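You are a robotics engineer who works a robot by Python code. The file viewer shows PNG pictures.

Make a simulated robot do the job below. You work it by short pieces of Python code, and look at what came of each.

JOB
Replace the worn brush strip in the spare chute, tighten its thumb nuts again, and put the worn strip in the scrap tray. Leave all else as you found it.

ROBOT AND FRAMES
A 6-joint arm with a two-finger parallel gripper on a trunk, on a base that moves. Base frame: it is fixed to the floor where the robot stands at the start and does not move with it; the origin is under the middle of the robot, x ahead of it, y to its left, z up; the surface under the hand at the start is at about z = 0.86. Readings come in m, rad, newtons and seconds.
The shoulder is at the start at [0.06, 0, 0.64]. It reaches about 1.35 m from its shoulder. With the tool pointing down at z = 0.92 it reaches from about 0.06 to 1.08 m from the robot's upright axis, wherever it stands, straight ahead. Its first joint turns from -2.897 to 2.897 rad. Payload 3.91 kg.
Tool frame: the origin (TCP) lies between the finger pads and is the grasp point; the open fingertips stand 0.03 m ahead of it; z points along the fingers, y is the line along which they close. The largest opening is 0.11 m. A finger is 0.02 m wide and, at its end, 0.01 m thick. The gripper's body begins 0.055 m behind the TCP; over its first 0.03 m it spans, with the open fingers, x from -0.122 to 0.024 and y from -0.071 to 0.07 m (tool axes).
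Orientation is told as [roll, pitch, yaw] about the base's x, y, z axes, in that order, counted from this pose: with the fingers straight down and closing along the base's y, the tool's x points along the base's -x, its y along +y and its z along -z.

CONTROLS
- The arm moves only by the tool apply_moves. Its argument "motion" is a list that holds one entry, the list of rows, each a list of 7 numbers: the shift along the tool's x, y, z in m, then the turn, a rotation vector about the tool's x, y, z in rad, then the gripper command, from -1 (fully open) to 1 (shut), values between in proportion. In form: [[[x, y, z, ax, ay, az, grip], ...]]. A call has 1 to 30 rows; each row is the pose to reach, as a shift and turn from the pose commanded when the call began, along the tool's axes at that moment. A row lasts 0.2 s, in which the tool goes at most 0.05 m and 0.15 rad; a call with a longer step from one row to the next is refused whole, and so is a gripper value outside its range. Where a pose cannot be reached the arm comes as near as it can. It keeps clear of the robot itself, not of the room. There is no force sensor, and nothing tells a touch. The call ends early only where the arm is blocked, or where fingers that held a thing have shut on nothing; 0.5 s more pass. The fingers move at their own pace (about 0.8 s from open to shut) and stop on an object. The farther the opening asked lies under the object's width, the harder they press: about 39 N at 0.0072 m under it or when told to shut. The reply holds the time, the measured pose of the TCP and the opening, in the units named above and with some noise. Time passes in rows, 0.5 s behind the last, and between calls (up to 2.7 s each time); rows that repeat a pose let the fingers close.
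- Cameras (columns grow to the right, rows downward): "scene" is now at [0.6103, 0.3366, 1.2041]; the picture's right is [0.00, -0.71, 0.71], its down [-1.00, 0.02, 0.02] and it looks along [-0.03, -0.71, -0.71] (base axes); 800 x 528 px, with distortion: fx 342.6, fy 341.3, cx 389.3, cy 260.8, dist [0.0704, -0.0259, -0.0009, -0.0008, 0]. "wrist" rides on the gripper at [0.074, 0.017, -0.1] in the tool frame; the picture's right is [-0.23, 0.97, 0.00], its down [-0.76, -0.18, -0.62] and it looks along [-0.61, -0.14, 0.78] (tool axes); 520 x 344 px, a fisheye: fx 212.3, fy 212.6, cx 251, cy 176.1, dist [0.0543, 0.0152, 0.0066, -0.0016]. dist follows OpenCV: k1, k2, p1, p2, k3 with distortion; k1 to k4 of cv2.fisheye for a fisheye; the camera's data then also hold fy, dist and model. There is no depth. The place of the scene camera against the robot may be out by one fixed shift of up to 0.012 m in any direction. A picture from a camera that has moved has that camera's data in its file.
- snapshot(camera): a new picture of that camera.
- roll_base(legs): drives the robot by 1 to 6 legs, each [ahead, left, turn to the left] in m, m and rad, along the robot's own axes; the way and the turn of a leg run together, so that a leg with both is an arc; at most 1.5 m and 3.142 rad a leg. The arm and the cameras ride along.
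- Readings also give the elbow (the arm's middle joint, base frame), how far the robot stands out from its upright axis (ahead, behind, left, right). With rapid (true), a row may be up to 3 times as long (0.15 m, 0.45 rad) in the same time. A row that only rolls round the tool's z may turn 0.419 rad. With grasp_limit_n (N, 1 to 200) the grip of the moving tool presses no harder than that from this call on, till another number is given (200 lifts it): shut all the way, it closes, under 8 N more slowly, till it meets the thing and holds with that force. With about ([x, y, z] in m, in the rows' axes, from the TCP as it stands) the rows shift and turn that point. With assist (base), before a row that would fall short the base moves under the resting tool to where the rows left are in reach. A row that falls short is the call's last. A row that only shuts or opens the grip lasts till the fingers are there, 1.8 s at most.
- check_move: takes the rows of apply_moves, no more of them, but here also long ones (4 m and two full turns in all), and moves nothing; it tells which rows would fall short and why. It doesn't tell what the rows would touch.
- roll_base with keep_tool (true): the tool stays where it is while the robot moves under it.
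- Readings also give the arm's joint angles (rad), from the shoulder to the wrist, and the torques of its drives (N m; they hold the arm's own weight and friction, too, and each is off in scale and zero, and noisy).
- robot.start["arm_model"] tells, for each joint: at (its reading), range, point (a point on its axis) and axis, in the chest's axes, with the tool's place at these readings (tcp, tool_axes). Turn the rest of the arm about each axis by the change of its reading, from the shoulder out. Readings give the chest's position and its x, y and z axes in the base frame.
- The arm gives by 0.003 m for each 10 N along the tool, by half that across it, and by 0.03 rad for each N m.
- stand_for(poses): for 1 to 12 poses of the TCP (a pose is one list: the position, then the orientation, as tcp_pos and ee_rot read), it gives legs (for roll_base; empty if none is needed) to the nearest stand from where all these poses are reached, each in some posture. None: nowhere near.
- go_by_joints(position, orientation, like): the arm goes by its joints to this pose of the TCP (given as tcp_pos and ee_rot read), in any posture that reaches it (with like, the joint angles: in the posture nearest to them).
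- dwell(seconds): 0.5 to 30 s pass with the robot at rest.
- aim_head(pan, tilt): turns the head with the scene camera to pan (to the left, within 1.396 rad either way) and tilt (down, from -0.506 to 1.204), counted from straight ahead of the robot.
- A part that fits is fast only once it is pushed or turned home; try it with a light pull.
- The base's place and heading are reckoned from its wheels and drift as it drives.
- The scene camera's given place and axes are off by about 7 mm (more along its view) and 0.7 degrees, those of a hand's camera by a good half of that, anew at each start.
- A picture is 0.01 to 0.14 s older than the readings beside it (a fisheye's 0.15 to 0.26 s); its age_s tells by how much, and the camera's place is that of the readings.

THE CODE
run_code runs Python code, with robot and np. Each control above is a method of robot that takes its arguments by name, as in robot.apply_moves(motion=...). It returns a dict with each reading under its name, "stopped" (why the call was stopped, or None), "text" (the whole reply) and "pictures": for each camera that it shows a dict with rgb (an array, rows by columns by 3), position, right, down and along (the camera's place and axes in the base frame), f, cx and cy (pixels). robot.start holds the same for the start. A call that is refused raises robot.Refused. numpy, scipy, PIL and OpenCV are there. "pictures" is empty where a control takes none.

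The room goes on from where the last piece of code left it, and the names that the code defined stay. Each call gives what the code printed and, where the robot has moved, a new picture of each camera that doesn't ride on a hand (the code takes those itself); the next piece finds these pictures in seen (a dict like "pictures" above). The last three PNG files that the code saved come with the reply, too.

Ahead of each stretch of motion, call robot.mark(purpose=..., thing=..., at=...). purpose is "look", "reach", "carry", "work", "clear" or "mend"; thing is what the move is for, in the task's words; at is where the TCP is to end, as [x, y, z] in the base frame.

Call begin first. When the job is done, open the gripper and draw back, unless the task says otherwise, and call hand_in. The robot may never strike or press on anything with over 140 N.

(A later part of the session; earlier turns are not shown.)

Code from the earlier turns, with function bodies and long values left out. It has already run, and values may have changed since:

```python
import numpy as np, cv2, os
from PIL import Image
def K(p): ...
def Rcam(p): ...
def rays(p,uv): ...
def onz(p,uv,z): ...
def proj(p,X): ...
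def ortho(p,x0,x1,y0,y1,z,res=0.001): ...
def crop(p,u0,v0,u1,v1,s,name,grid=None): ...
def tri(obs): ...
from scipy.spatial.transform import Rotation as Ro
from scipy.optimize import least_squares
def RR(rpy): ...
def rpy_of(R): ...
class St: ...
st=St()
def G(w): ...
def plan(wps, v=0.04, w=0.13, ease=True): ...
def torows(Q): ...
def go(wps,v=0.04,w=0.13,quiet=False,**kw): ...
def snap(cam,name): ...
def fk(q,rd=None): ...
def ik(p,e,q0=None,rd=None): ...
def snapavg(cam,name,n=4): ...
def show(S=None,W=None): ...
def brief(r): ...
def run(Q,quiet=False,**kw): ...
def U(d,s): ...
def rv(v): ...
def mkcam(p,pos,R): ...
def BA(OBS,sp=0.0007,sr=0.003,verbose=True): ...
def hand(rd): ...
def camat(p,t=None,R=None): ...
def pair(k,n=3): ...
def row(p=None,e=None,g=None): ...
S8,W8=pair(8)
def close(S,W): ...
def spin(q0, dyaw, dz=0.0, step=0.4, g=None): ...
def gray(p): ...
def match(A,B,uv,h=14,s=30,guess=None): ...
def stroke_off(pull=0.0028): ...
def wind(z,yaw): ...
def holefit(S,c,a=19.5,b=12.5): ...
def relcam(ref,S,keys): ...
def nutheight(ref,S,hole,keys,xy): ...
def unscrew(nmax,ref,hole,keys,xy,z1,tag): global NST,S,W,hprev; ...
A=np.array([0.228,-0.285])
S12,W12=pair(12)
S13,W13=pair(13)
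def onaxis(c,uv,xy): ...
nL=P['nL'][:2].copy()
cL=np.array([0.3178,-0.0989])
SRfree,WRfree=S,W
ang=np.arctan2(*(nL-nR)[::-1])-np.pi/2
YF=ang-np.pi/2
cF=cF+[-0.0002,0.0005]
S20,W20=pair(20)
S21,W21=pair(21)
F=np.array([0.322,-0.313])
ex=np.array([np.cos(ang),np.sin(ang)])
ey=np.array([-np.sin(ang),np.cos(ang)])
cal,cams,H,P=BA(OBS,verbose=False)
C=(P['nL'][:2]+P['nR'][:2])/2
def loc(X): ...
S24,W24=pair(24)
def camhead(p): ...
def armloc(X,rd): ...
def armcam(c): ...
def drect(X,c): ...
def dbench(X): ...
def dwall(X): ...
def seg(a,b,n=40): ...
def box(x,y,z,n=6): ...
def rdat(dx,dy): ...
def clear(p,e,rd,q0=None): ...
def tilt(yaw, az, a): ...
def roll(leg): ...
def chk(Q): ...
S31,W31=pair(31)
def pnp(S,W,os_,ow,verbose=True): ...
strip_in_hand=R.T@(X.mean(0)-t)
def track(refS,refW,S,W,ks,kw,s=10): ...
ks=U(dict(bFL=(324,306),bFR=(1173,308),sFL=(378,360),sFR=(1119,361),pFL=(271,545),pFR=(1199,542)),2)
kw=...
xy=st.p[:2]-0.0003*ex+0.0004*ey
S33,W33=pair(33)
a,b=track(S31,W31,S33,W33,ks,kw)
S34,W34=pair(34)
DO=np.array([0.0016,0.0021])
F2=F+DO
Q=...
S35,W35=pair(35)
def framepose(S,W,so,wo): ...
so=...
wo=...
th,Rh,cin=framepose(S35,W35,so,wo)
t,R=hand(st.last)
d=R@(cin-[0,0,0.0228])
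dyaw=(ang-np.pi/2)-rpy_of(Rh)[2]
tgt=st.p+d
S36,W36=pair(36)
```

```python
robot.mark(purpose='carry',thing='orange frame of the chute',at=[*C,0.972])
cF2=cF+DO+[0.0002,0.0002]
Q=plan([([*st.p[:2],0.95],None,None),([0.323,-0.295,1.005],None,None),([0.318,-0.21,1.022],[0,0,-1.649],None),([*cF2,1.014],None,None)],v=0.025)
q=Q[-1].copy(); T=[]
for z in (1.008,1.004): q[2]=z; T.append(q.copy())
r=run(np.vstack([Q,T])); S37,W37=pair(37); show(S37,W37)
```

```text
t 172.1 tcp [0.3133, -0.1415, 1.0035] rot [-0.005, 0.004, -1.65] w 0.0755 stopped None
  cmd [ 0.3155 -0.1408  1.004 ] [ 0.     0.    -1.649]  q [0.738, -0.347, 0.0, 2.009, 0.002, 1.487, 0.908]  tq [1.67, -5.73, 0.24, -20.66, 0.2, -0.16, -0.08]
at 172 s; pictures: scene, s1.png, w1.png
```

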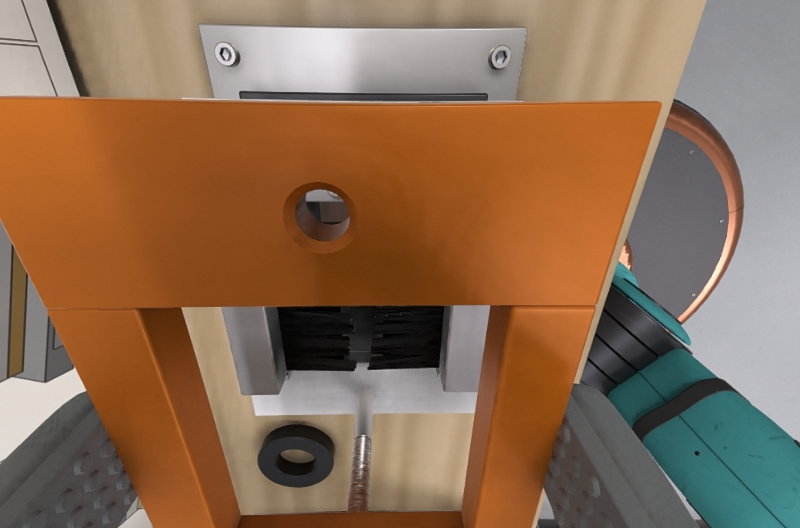

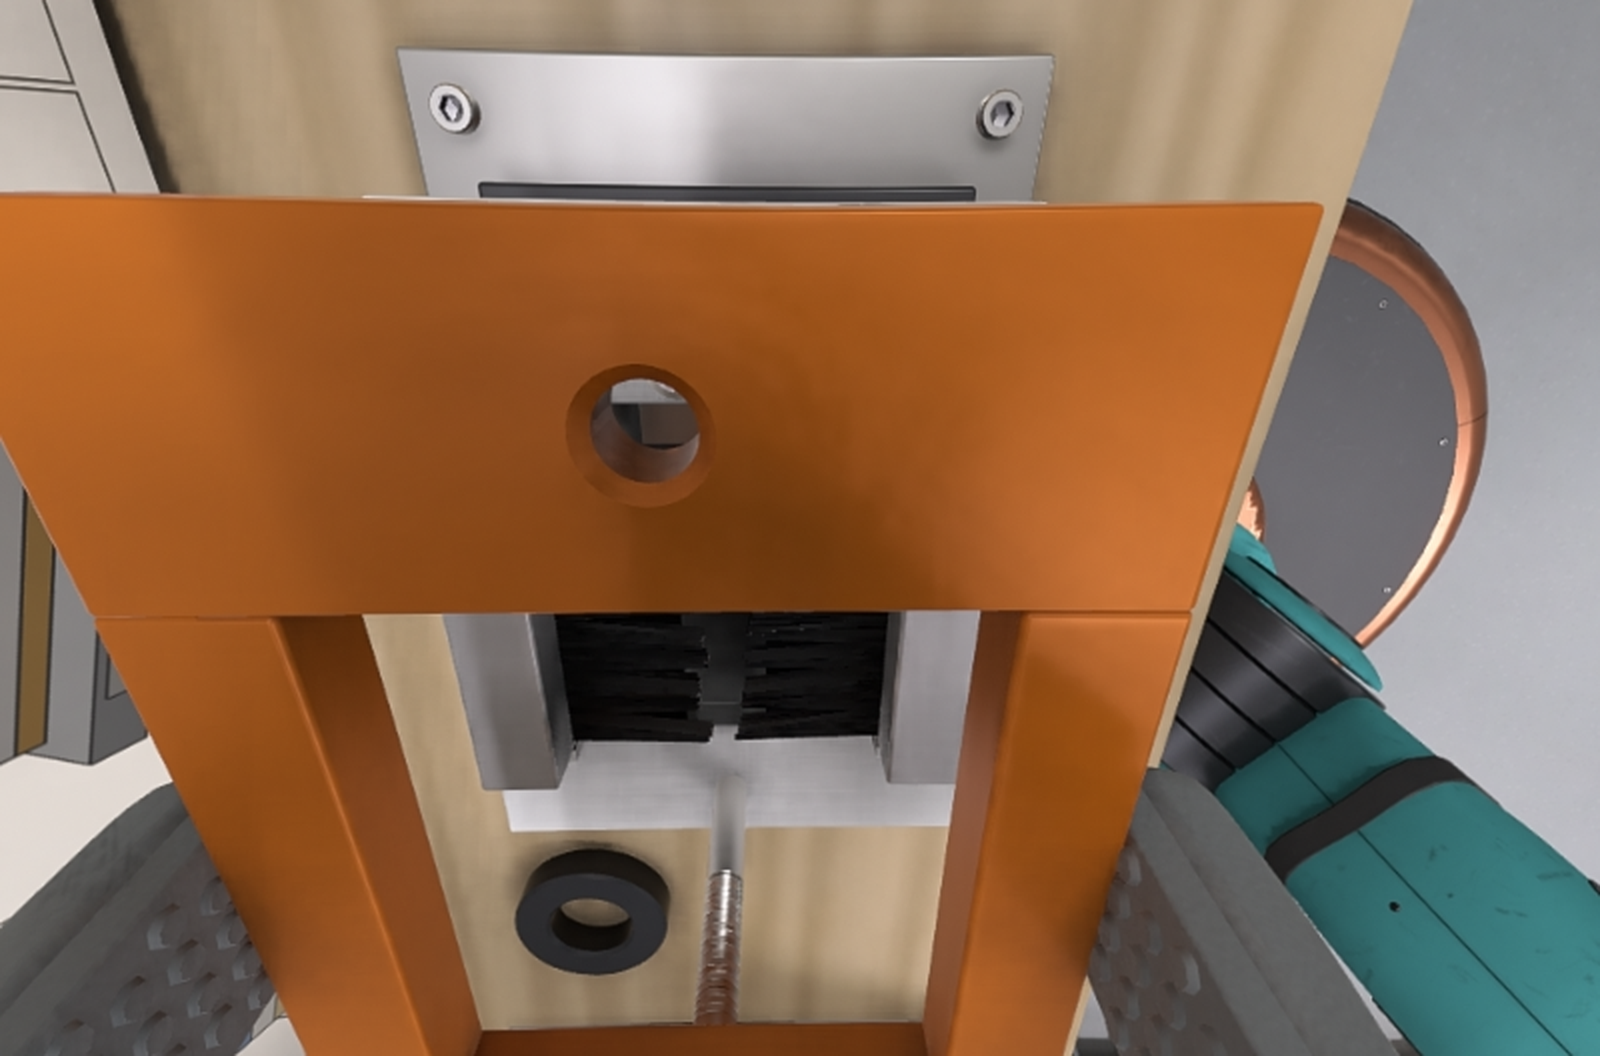

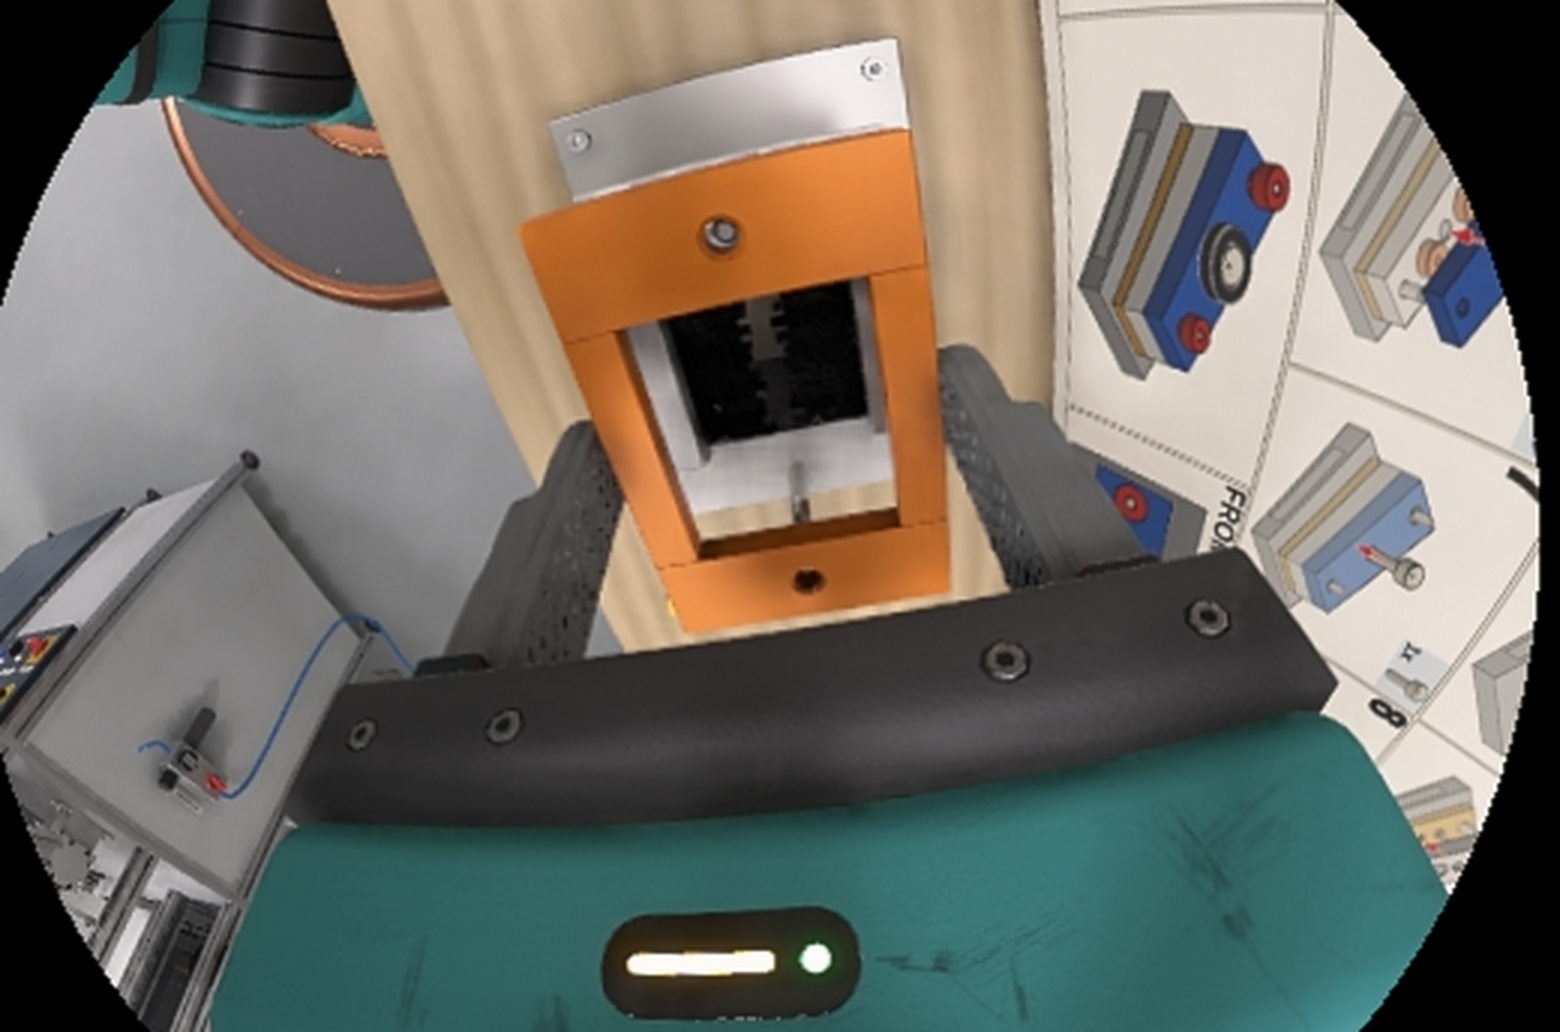

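```python
t,R=pnp(S37,W37,U(dict(bFR=(398,49),bNR=(1054,57),sFR=(450,106),sNR=(1003,113),pFL=(511,832),gFL=(892,783)),2),U(dict(bNL=(549,122),bFL=(897,38),sNL=(578,140),sFL=(875,68),tL=(724,232)),3))
so=U(dict(NR=(1324,206),eFR=(94,617),eNR=(1192,612),iFR=(270,618),iNR=(1029,612)),2)
wo=U(dict(NL=(520,228),FL=(908,131),NR=(686,635),FR=(950,591),eNL=(565,344),eFL=(927,265),eNR=(662,568),eFR=(947,521),iNL=(614,331),iFL=(869,275),iNR=(698,560),iFR=(900,527)),3)
def objfit(S,W,so,wo):
    c=np.r_[C,0.9494]
    def f(x):
        o=[x[3:]/0.02]
        for p,ob in ((S,so),(W,wo)):
            X=(np.array([P[k] for k in ob])-c)@rv(x[3:]).T+c+x[:3]; o.append((proj(p['fit'],X)-np.array(list(ob.values()))).ravel()/0.5)
        return np.concatenate(o)
    s=least_squares(f,np.r_[0,0,S['hand'][0][2]-0.972,0,0,0],loss='soft_l1',x_scale=0.001); print('frame offset',s.x,'rms',np.sqrt(np.mean((s.fun[3:]*.5)**2))); return s.x
x=objfit(S37,W37,so,wo)
# the same for the lift-off pair
t1,R1=pnp(S21,W21,U(dict(bFR=(426,68),bNR=(1041,74),sFR=(474,123),sNR=(992,126),pFL=(529,802),gFL=(884,752)),2),U(dict(bNL=(552,117),bFL=(889,34),sNL=(580,134),sFL=(868,63)),3))
x1=objfit(S21,W21,U(dict(NR=(1325,213),eFR=(94,623),eNR=(1194,616),iFR=(270,623),iNR=(1030,617)),2),U(dict(NL=(518,226),FL=(908,129),NR=(686,635),FR=(950,591),eNL=(564,343),eFL=(927,264),eNR=(662,568),eFR=(947,521),iNL=(613,330),iFL=(869,274),iNR=(698,560),iFR=(900,527)),3))
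```

```text
pnp d [ 0.0015 -0.0008 -0.0015 -0.004   0.0047  0.0043] rms 0.39 t [ 0.3148 -0.1423  1.002 ] rpy [-0.0094 -0.0004 -1.6457] t-cmd [-0.0007 -0.0015 -0.002 ]
frame offset [0.0012 0.0019 0.0307 0.0088 0.0056 0.0008] rms 0.8579154512363568
pnp d [-0.      0.0001 -0.0003 -0.0033  0.003   0.0024] rms 0.26 t [ 0.3143 -0.1439  1.0105] rpy [-0.0017 -0.0005 -1.6466] t-cmd [ 0.0006 -0.0008 -0.0015]
frame offset [ 0.0008  0.0006  0.0394  0.0087 -0.0026  0.0006] rms 0.893626570013252
at 172 s; pictures: none, as the robot has not moved
```

```python
def circ(c,r,n=40): a=np.linspace(0,2*np.pi,n); return np.array(c)+r*np.c_[np.cos(a),np.sin(a),0*a]
def overlay(p,cam,u0,v0,u1,v1,s,curves,name):
    c=cv2.resize(p['rgb'][v0:v1,u0:u1],None,fx=s,fy=s,interpolation=cv2.INTER_CUBIC)
    for X,col in curves:
        for u,v in proj(cam,X): cv2.circle(c,(int((u-u0+.5)*s),int((v-v0+.5)*s)),1,col,-1)
    Image.fromarray(c).save(name)
cur=[]
for n in (P['nL'],P['nR']):
    cur+=[(circ([*n[:2],0.9667],0.0018),(0,255,0)),(circ([*n[:2],0.9645],0.003),(0,255,0)),(circ(np.r_[n[:2],0.9494]+x[:3],0.0047),(0,255,255))]
overlay(S37,S37['fit'],275,165,370,260,10,cur,'a.png'); overlay(W37,W37['fit'],225,63,256,94,30,cur,'b.png')
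```

```text
at 172 s; pictures: a.png, b.png
```

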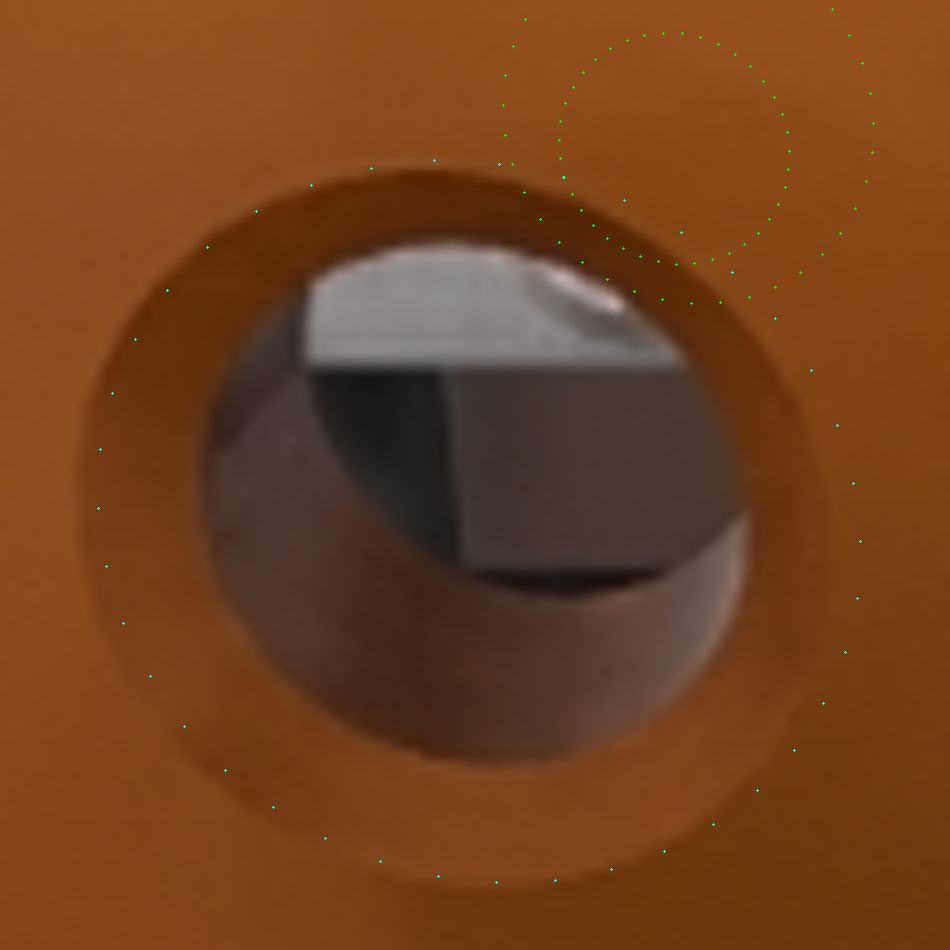

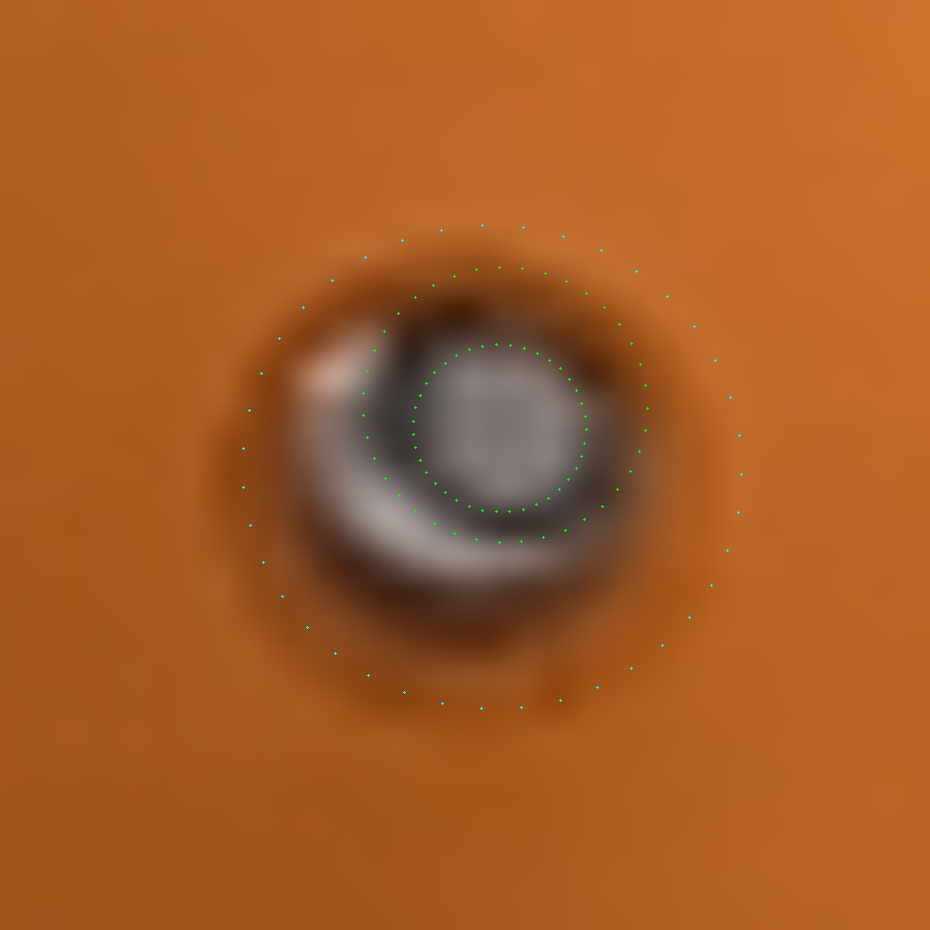

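```python
xy=st.p[:2]+[-0.001,-0.0014]; e=[0,0,st.e[2]-0.002]
r=run([row(p=[*xy,1.002],e=e),row(p=[*xy,0.9995],e=e)])
S38,W38=pair(38); crop(S38,275,165,370,260,10,'a.png',10); crop(W38,225,63,256,94,30,'b.png',5)
```

```text
t 172.8 tcp [0.3131, -0.1438, 0.9992] rot [-0.005, 0.004, -1.65] w 0.0755 stopped None
  cmd [ 0.3145 -0.1422  0.9995] [ 0.     0.    -1.651]  q [0.742, -0.347, 0.0, 2.018, 0.002, 1.478, 0.904]  tq [0.09, -5.52, -0.16, -20.4, 0.18, -0.14, 0.02]
at 173 s; pictures: scene, a.png, b.png
```

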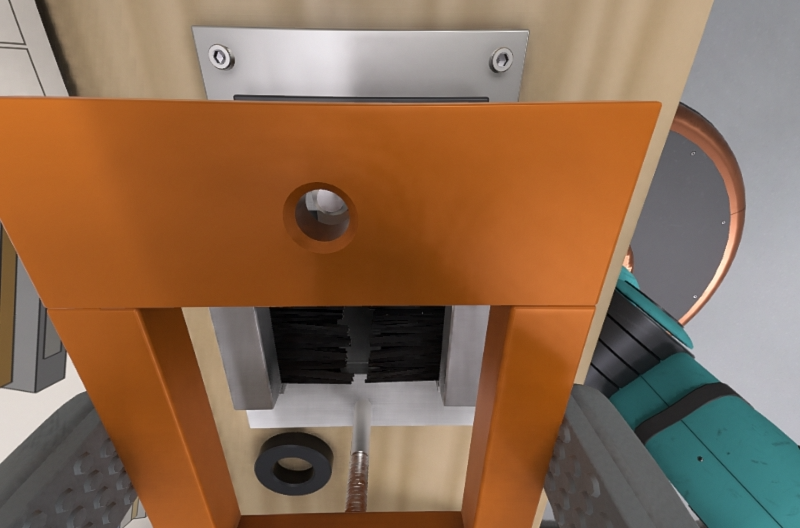

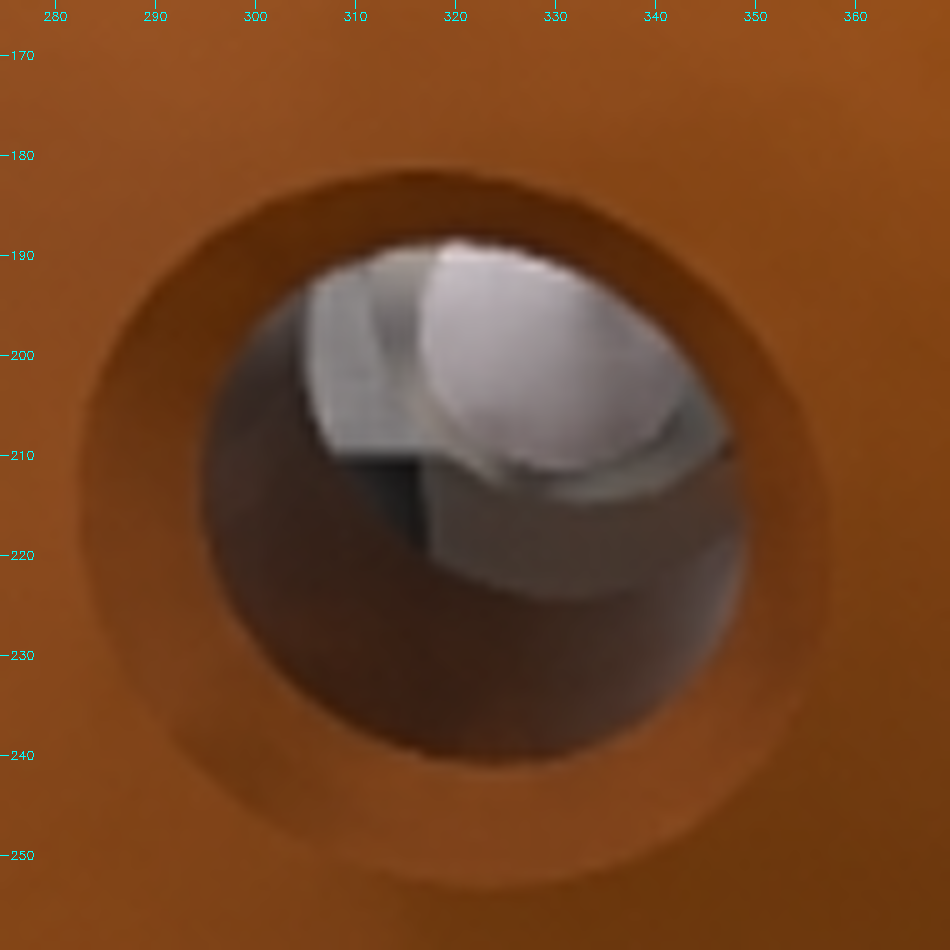

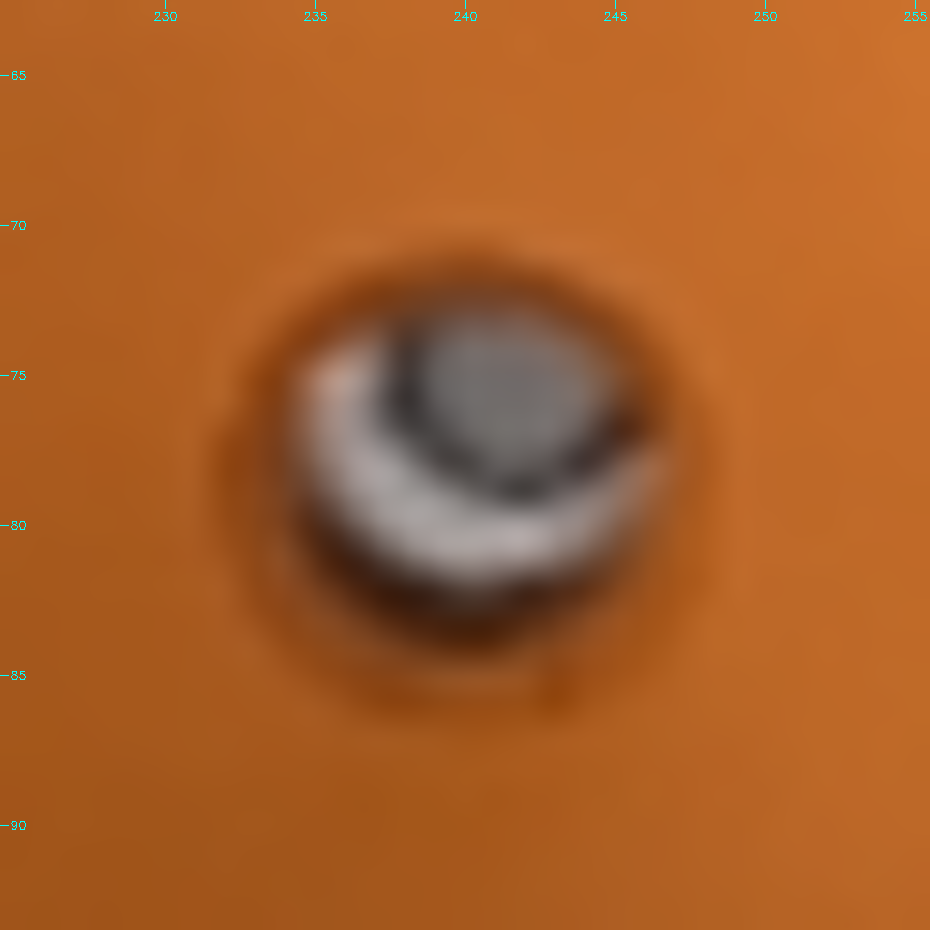

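```python
xy=st.p[:2]+[0.0003,0.0001]; e=[0,0,st.e[2]-0.006]
r=run([row(p=[*xy,z],e=e) for z in (0.997,0.994,0.990,0.985,0.980,0.976,0.9735,0.9722)])
S39,W39=pair(39); show(S39,W39)
for k,uv in dict(bFR=(152,13),bNR=(565,17),sFR=(185,50),sNR=(533,51),stud=(290,288)).items(): print(k,match(S20,S39,uv,h=12 if k!='stud' else 30,s=20)[0]-uv)
```

```text
t 174.6 tcp [0.3116, -0.1427, 0.9729] rot [-0.008, 0.007, -1.657] w 0.0755 stopped None
  cmd [ 0.3148 -0.1421  0.9722] [ 0.     0.    -1.657]  q [0.742, -0.344, 0.0, 2.063, 0.002, 1.429, 0.913]  tq [1.45, -4.58, 0.7, -19.32, 0.09, 0.05, 0.22]
bFR [-7.0068 -0.3715]
bNR [-5.9218 -3.1504]
sFR [-6.5971 -0.7219]
sNR [-5.3577 -3.0228]
stud [-11.2327  -2.4352]
at 175 s; pictures: scene, s1.png, w1.png
```

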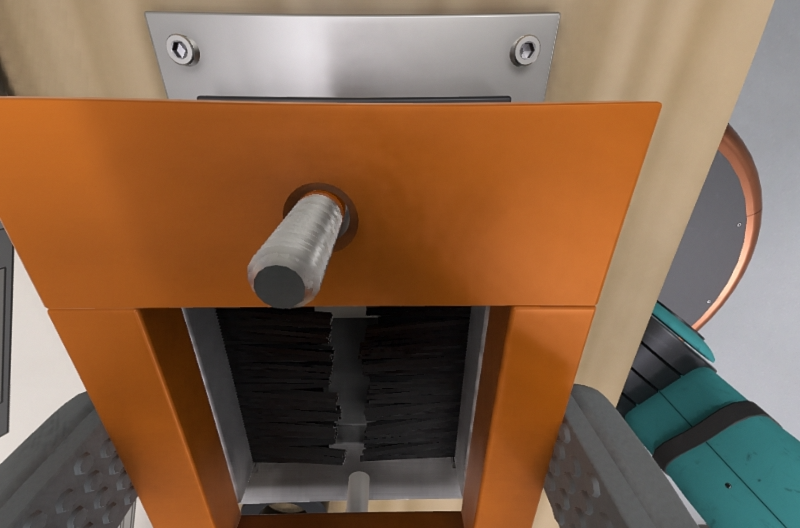

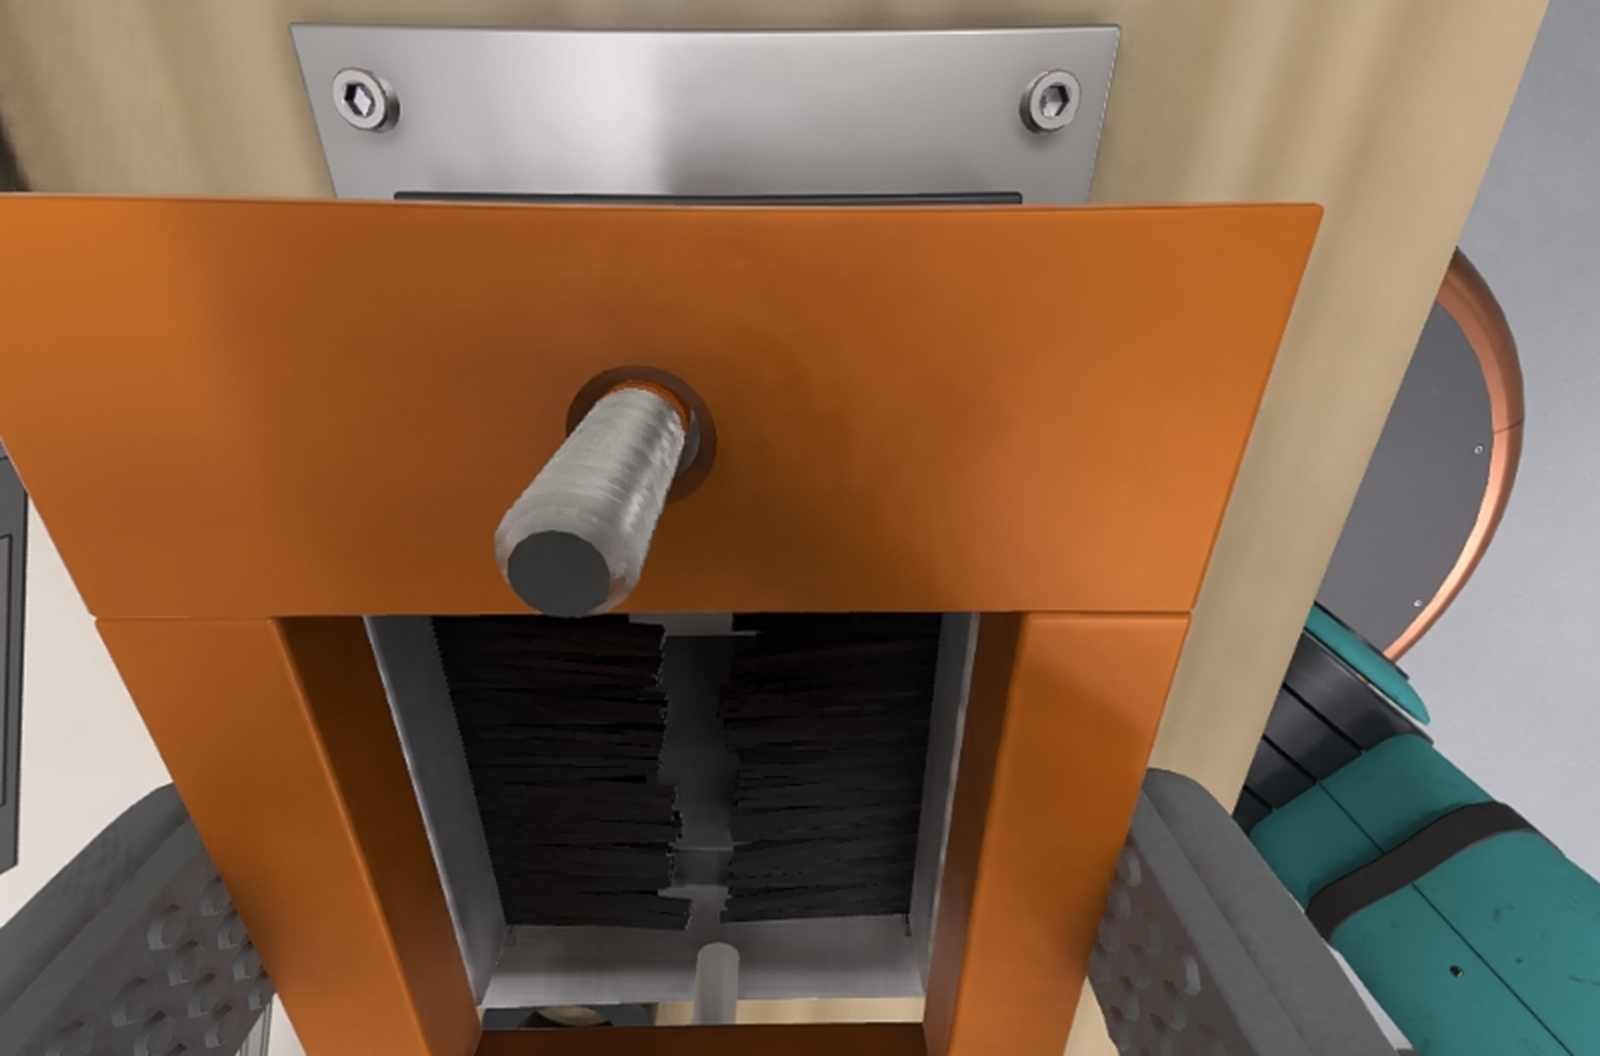

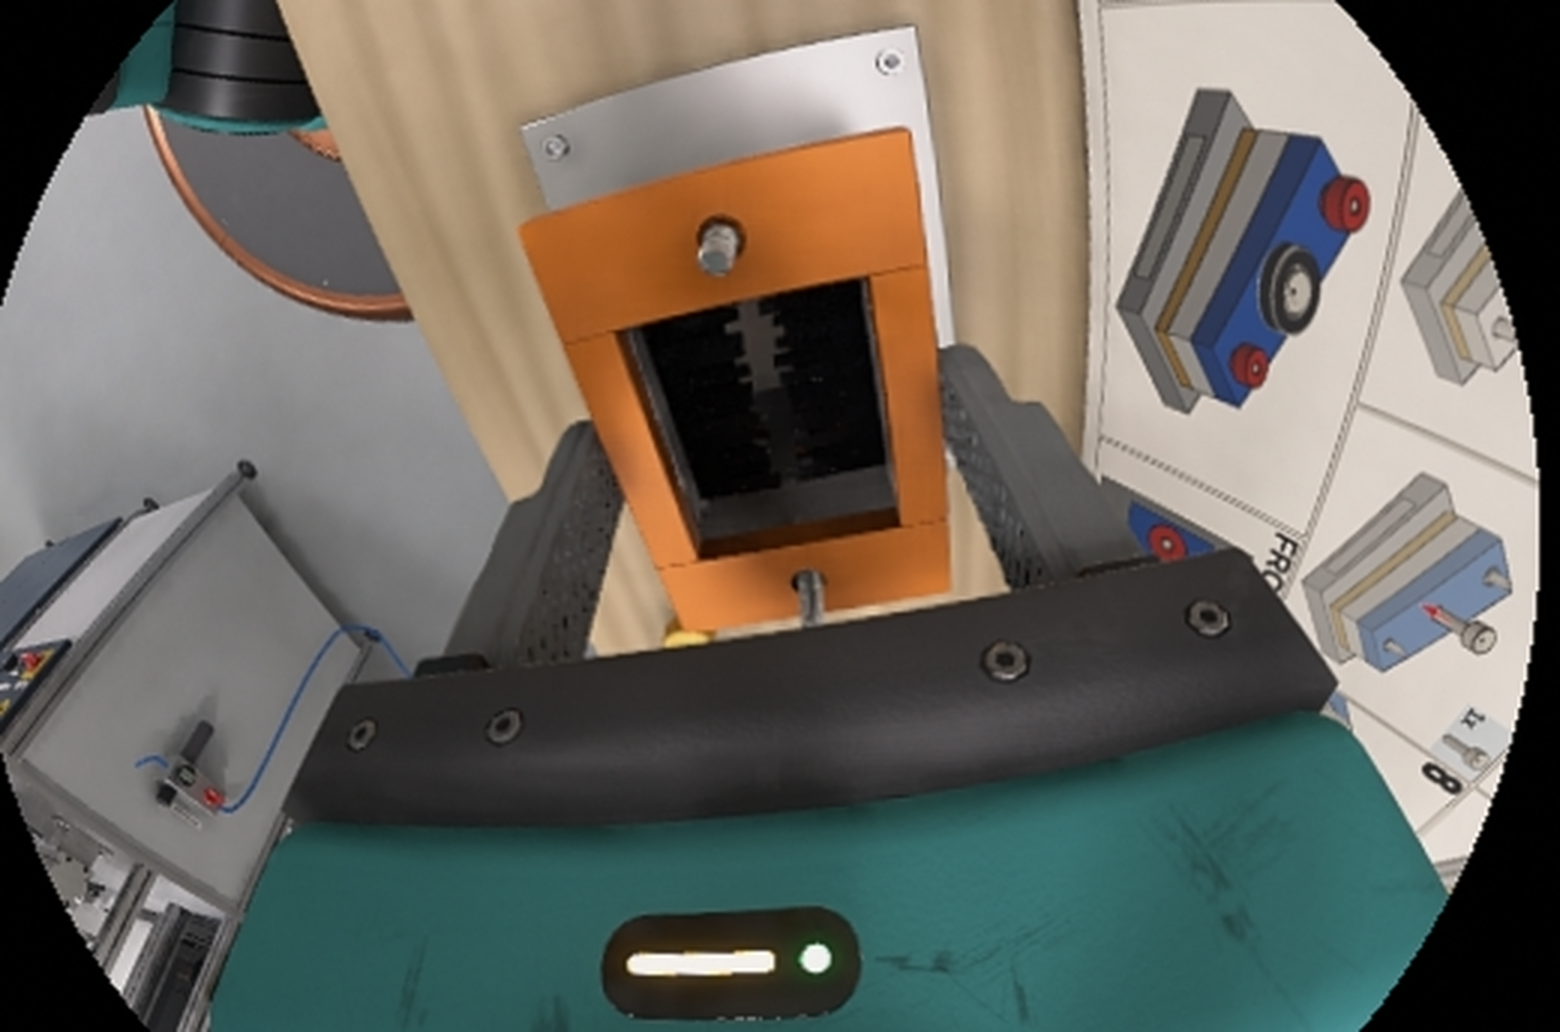

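```python
robot.mark(purpose='clear',thing='orange frame of the chute',at=[*st.p[:2],1.01])
r=run([row(g=G(0.09))])
robot.mark(purpose='reach',thing='left thumb nut',at=[*A,0.8935])
A2=A+[0.003,0.0008]
Q=plan([([*st.p[:2],1.008],None,None),([0.285,-0.205,1.025],[0,0,-1.15],G(0.07)),([0.238,-0.273,0.99],[0,0,-0.55],G(0.044)),([*A2,0.955],[0,0,-0.5],None),([*A2,0.912],None,None)],v=0.028,w=0.145); chk(Q)
r=run(Q); S40,W40=pair(40); crop(S40,200,250,540,480,4,'a.png',20); crop(W40,190,90,330,190,8,'b.png',10)
```

```text
t 175.2 tcp [0.3123, -0.1433, 0.9722] rot [-0.008, 0.007, -1.657] w 0.0902 stopped None
  cmd [ 0.3148 -0.1421  0.9722] [ 0.     0.    -1.657]  q [0.742, -0.344, 0.0, 2.065, 0.002, 1.428, 0.913]  tq [0.83, -5.4, 0.16, -19.6, 0.06, 0.0, 0.09]
13 {'ub': 0.127, 'uc': 0.162, 'fA': 0.178, 'fB': 0.212, 'wr': 0.174, 'hand': 0.089, 'wall': 0.451} [ 1.0901 -0.2195  0.      2.079  -0.0021  1.281  -0.592 ]
t 178.4 tcp [0.2282, -0.2861, 0.9104] rot [0.004, 0.007, -0.503] w 0.0431 stopped None
  cmd [ 0.231  -0.2842  0.912 ] [ 0.   0.  -0.5]  q [1.107, -0.216, 0.0, 2.077, 0.0, 1.29, -0.606]  tq [-0.13, -13.22, 0.52, -19.08, 0.26, -0.2, 0.11]
at 178 s; pictures: scene, a.png, b.png
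```

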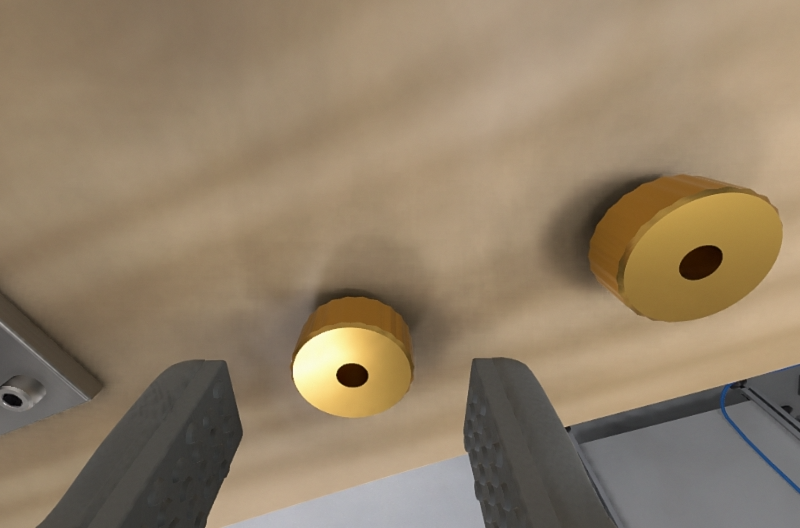

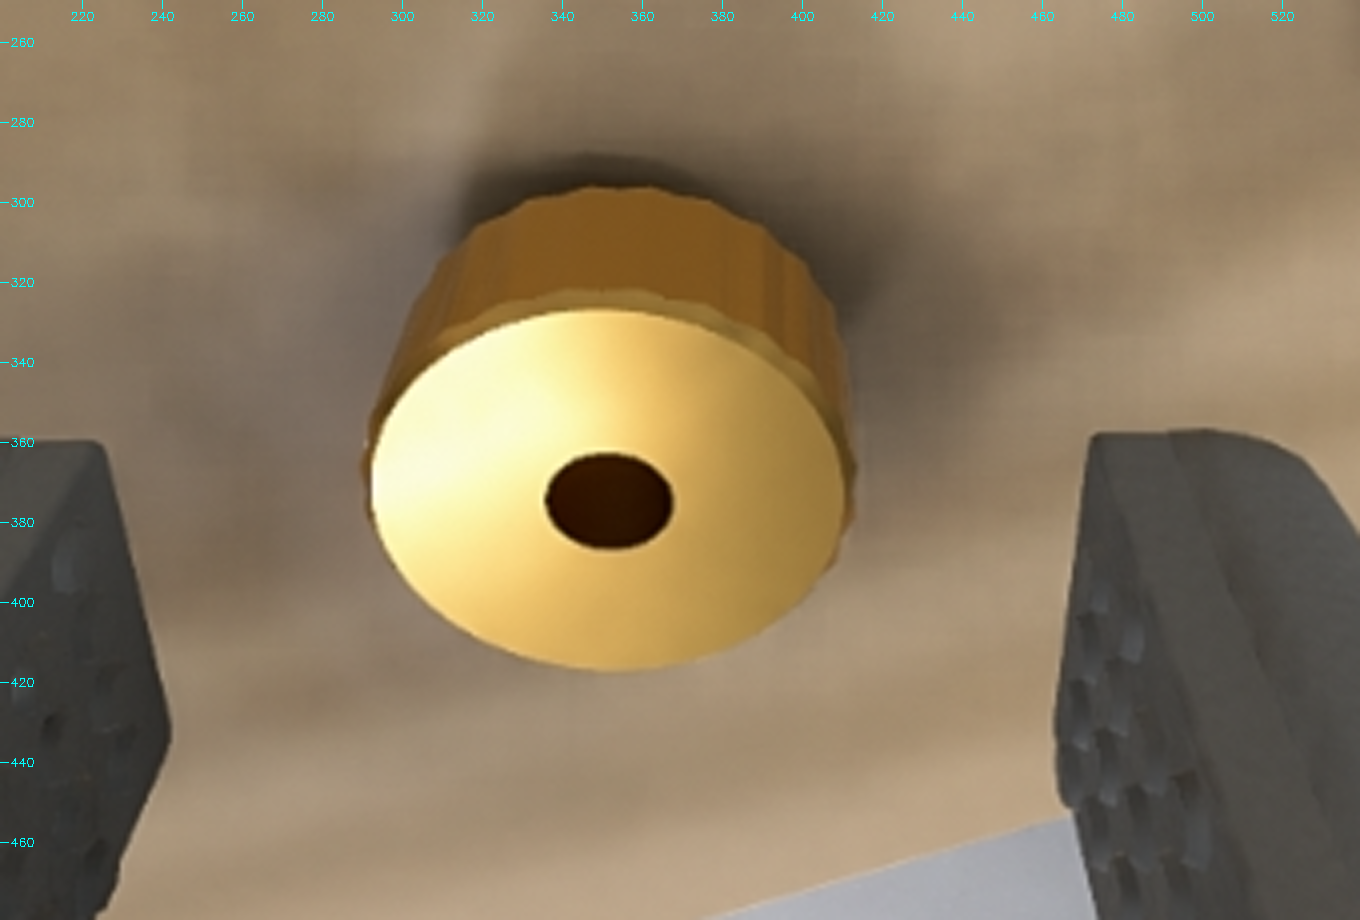

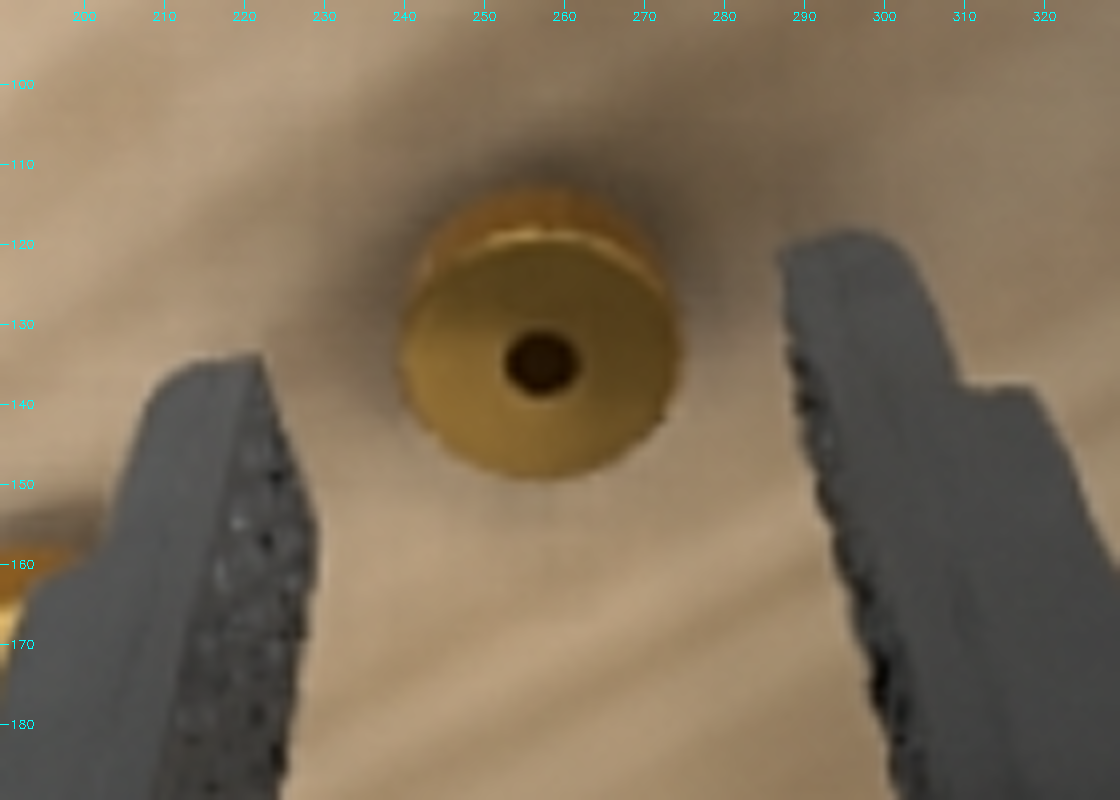

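```python
def inhand(S,W,us,uw):
    t,R=hand(S['rd']); X,e=tri([(camat(S),us),(camat(W),uw)]); return R.T@(X-t)
print(inhand(S8,W8,(349,451.3),(257.2,149.2)),inhand(S12,W12,(397.25,489.5),(257.3,149)),inhand(SRfree,WRfree,(402.25,484.75),(256.8,148.2)),inhand(S13,W13,(345,457.5),(257.3,149)))
n=inhand(S40,W40,(351.7,374.7),(257.2,134.8)); print(n)
t,R=hand(st.last); d=R@(n-[-0.0003,0,0.018]); print(d); assert np.abs(d[:2]).max()<0.003
tgt=st.p+d
r=run([row(p=[*tgt[:2],z]) for z in (tgt[2]+0.011,tgt[2]+0.004,tgt[2])])
r=run([row(g=1.0)]); S41,W41=pair(41); assert 0.023<r['grip_width']<0.027
robot.mark(purpose='carry',thing='left thumb nut',at=[*nL,0.988])
cL2=cL+[0.001,0.0015]; Y0,Y1=-3.5,2.22
Q=plan([([*st.p[:2],0.93],None,None),([0.238,-0.27,0.995],[0,0,-0.2],None),([0.285,-0.17,1.025],[0,0,1.2],None),([*cL2,1.018],[0,0,Y1],None)],v=0.028,w=0.145)
q=Q[-1].copy(); q[2]=1.012; Q=np.vstack([Q,q]); chk(Q); r=run(Q)
S42,W42=pair(42); show(S42,W42); crop(S42,300,300,500,528,5,'a.png',10)
```

```text
[-0.0011 -0.0001  0.0178] [-0.0006 -0.0001  0.0173] [-0.0001 -0.0002  0.0176] [-0.0007 -0.      0.0174]
[-0.0002  0.0006  0.0358]
[ 0.0001  0.0007 -0.0178]
t 179.4 tcp [0.2286, -0.2863, 0.8948] rot [0.004, 0.007, -0.503] w 0.0431 stopped None
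  cmd [ 0.2311 -0.2835  0.8942] [ 0.   0.  -0.5]  q [1.105, -0.211, 0.0, 2.105, 0.0, 1.255, -0.604]  tq [0.33, -12.61, -0.12, -18.73, 0.24, -0.11, 0.17]
t 180.5 tcp [0.2283, -0.2862, 0.895] rot [0.005, 0.004, -0.501] w 0.0244 stopped None
  cmd [ 0.2311 -0.2835  0.8942] [ 0.   0.  -0.5]  q [1.107, -0.213, 0.0, 2.105, 0.003, 1.253, -0.606]  tq [0.92, -12.93, 1.12, -20.4, 0.29, 0.04, 0.08]
23 {'ub': 0.127, 'uc': 0.162, 'fA': 0.159, 'fB': 0.224, 'wr': 0.14, 'hand': 0.086, 'wall': 0.449} [ 0.6253 -0.3902  0.      2.0252 -0.0026  1.5061 -2.8477]
t 186.4 tcp [0.3167, -0.0996, 1.0118] rot [-0.002, -0.003, 2.218] w 0.0244 stopped None
  cmd [ 0.3188 -0.0974  1.012 ] [0.   0.   2.22]  q [0.646, -0.393, 0.0, 2.026, 0.003, 1.51, -2.864]  tq [0.54, -2.5, 0.47, -19.69, 0.29, 0.21, 0.0]
at 186 s; pictures: scene, s1.png, w1.png, a.png
```

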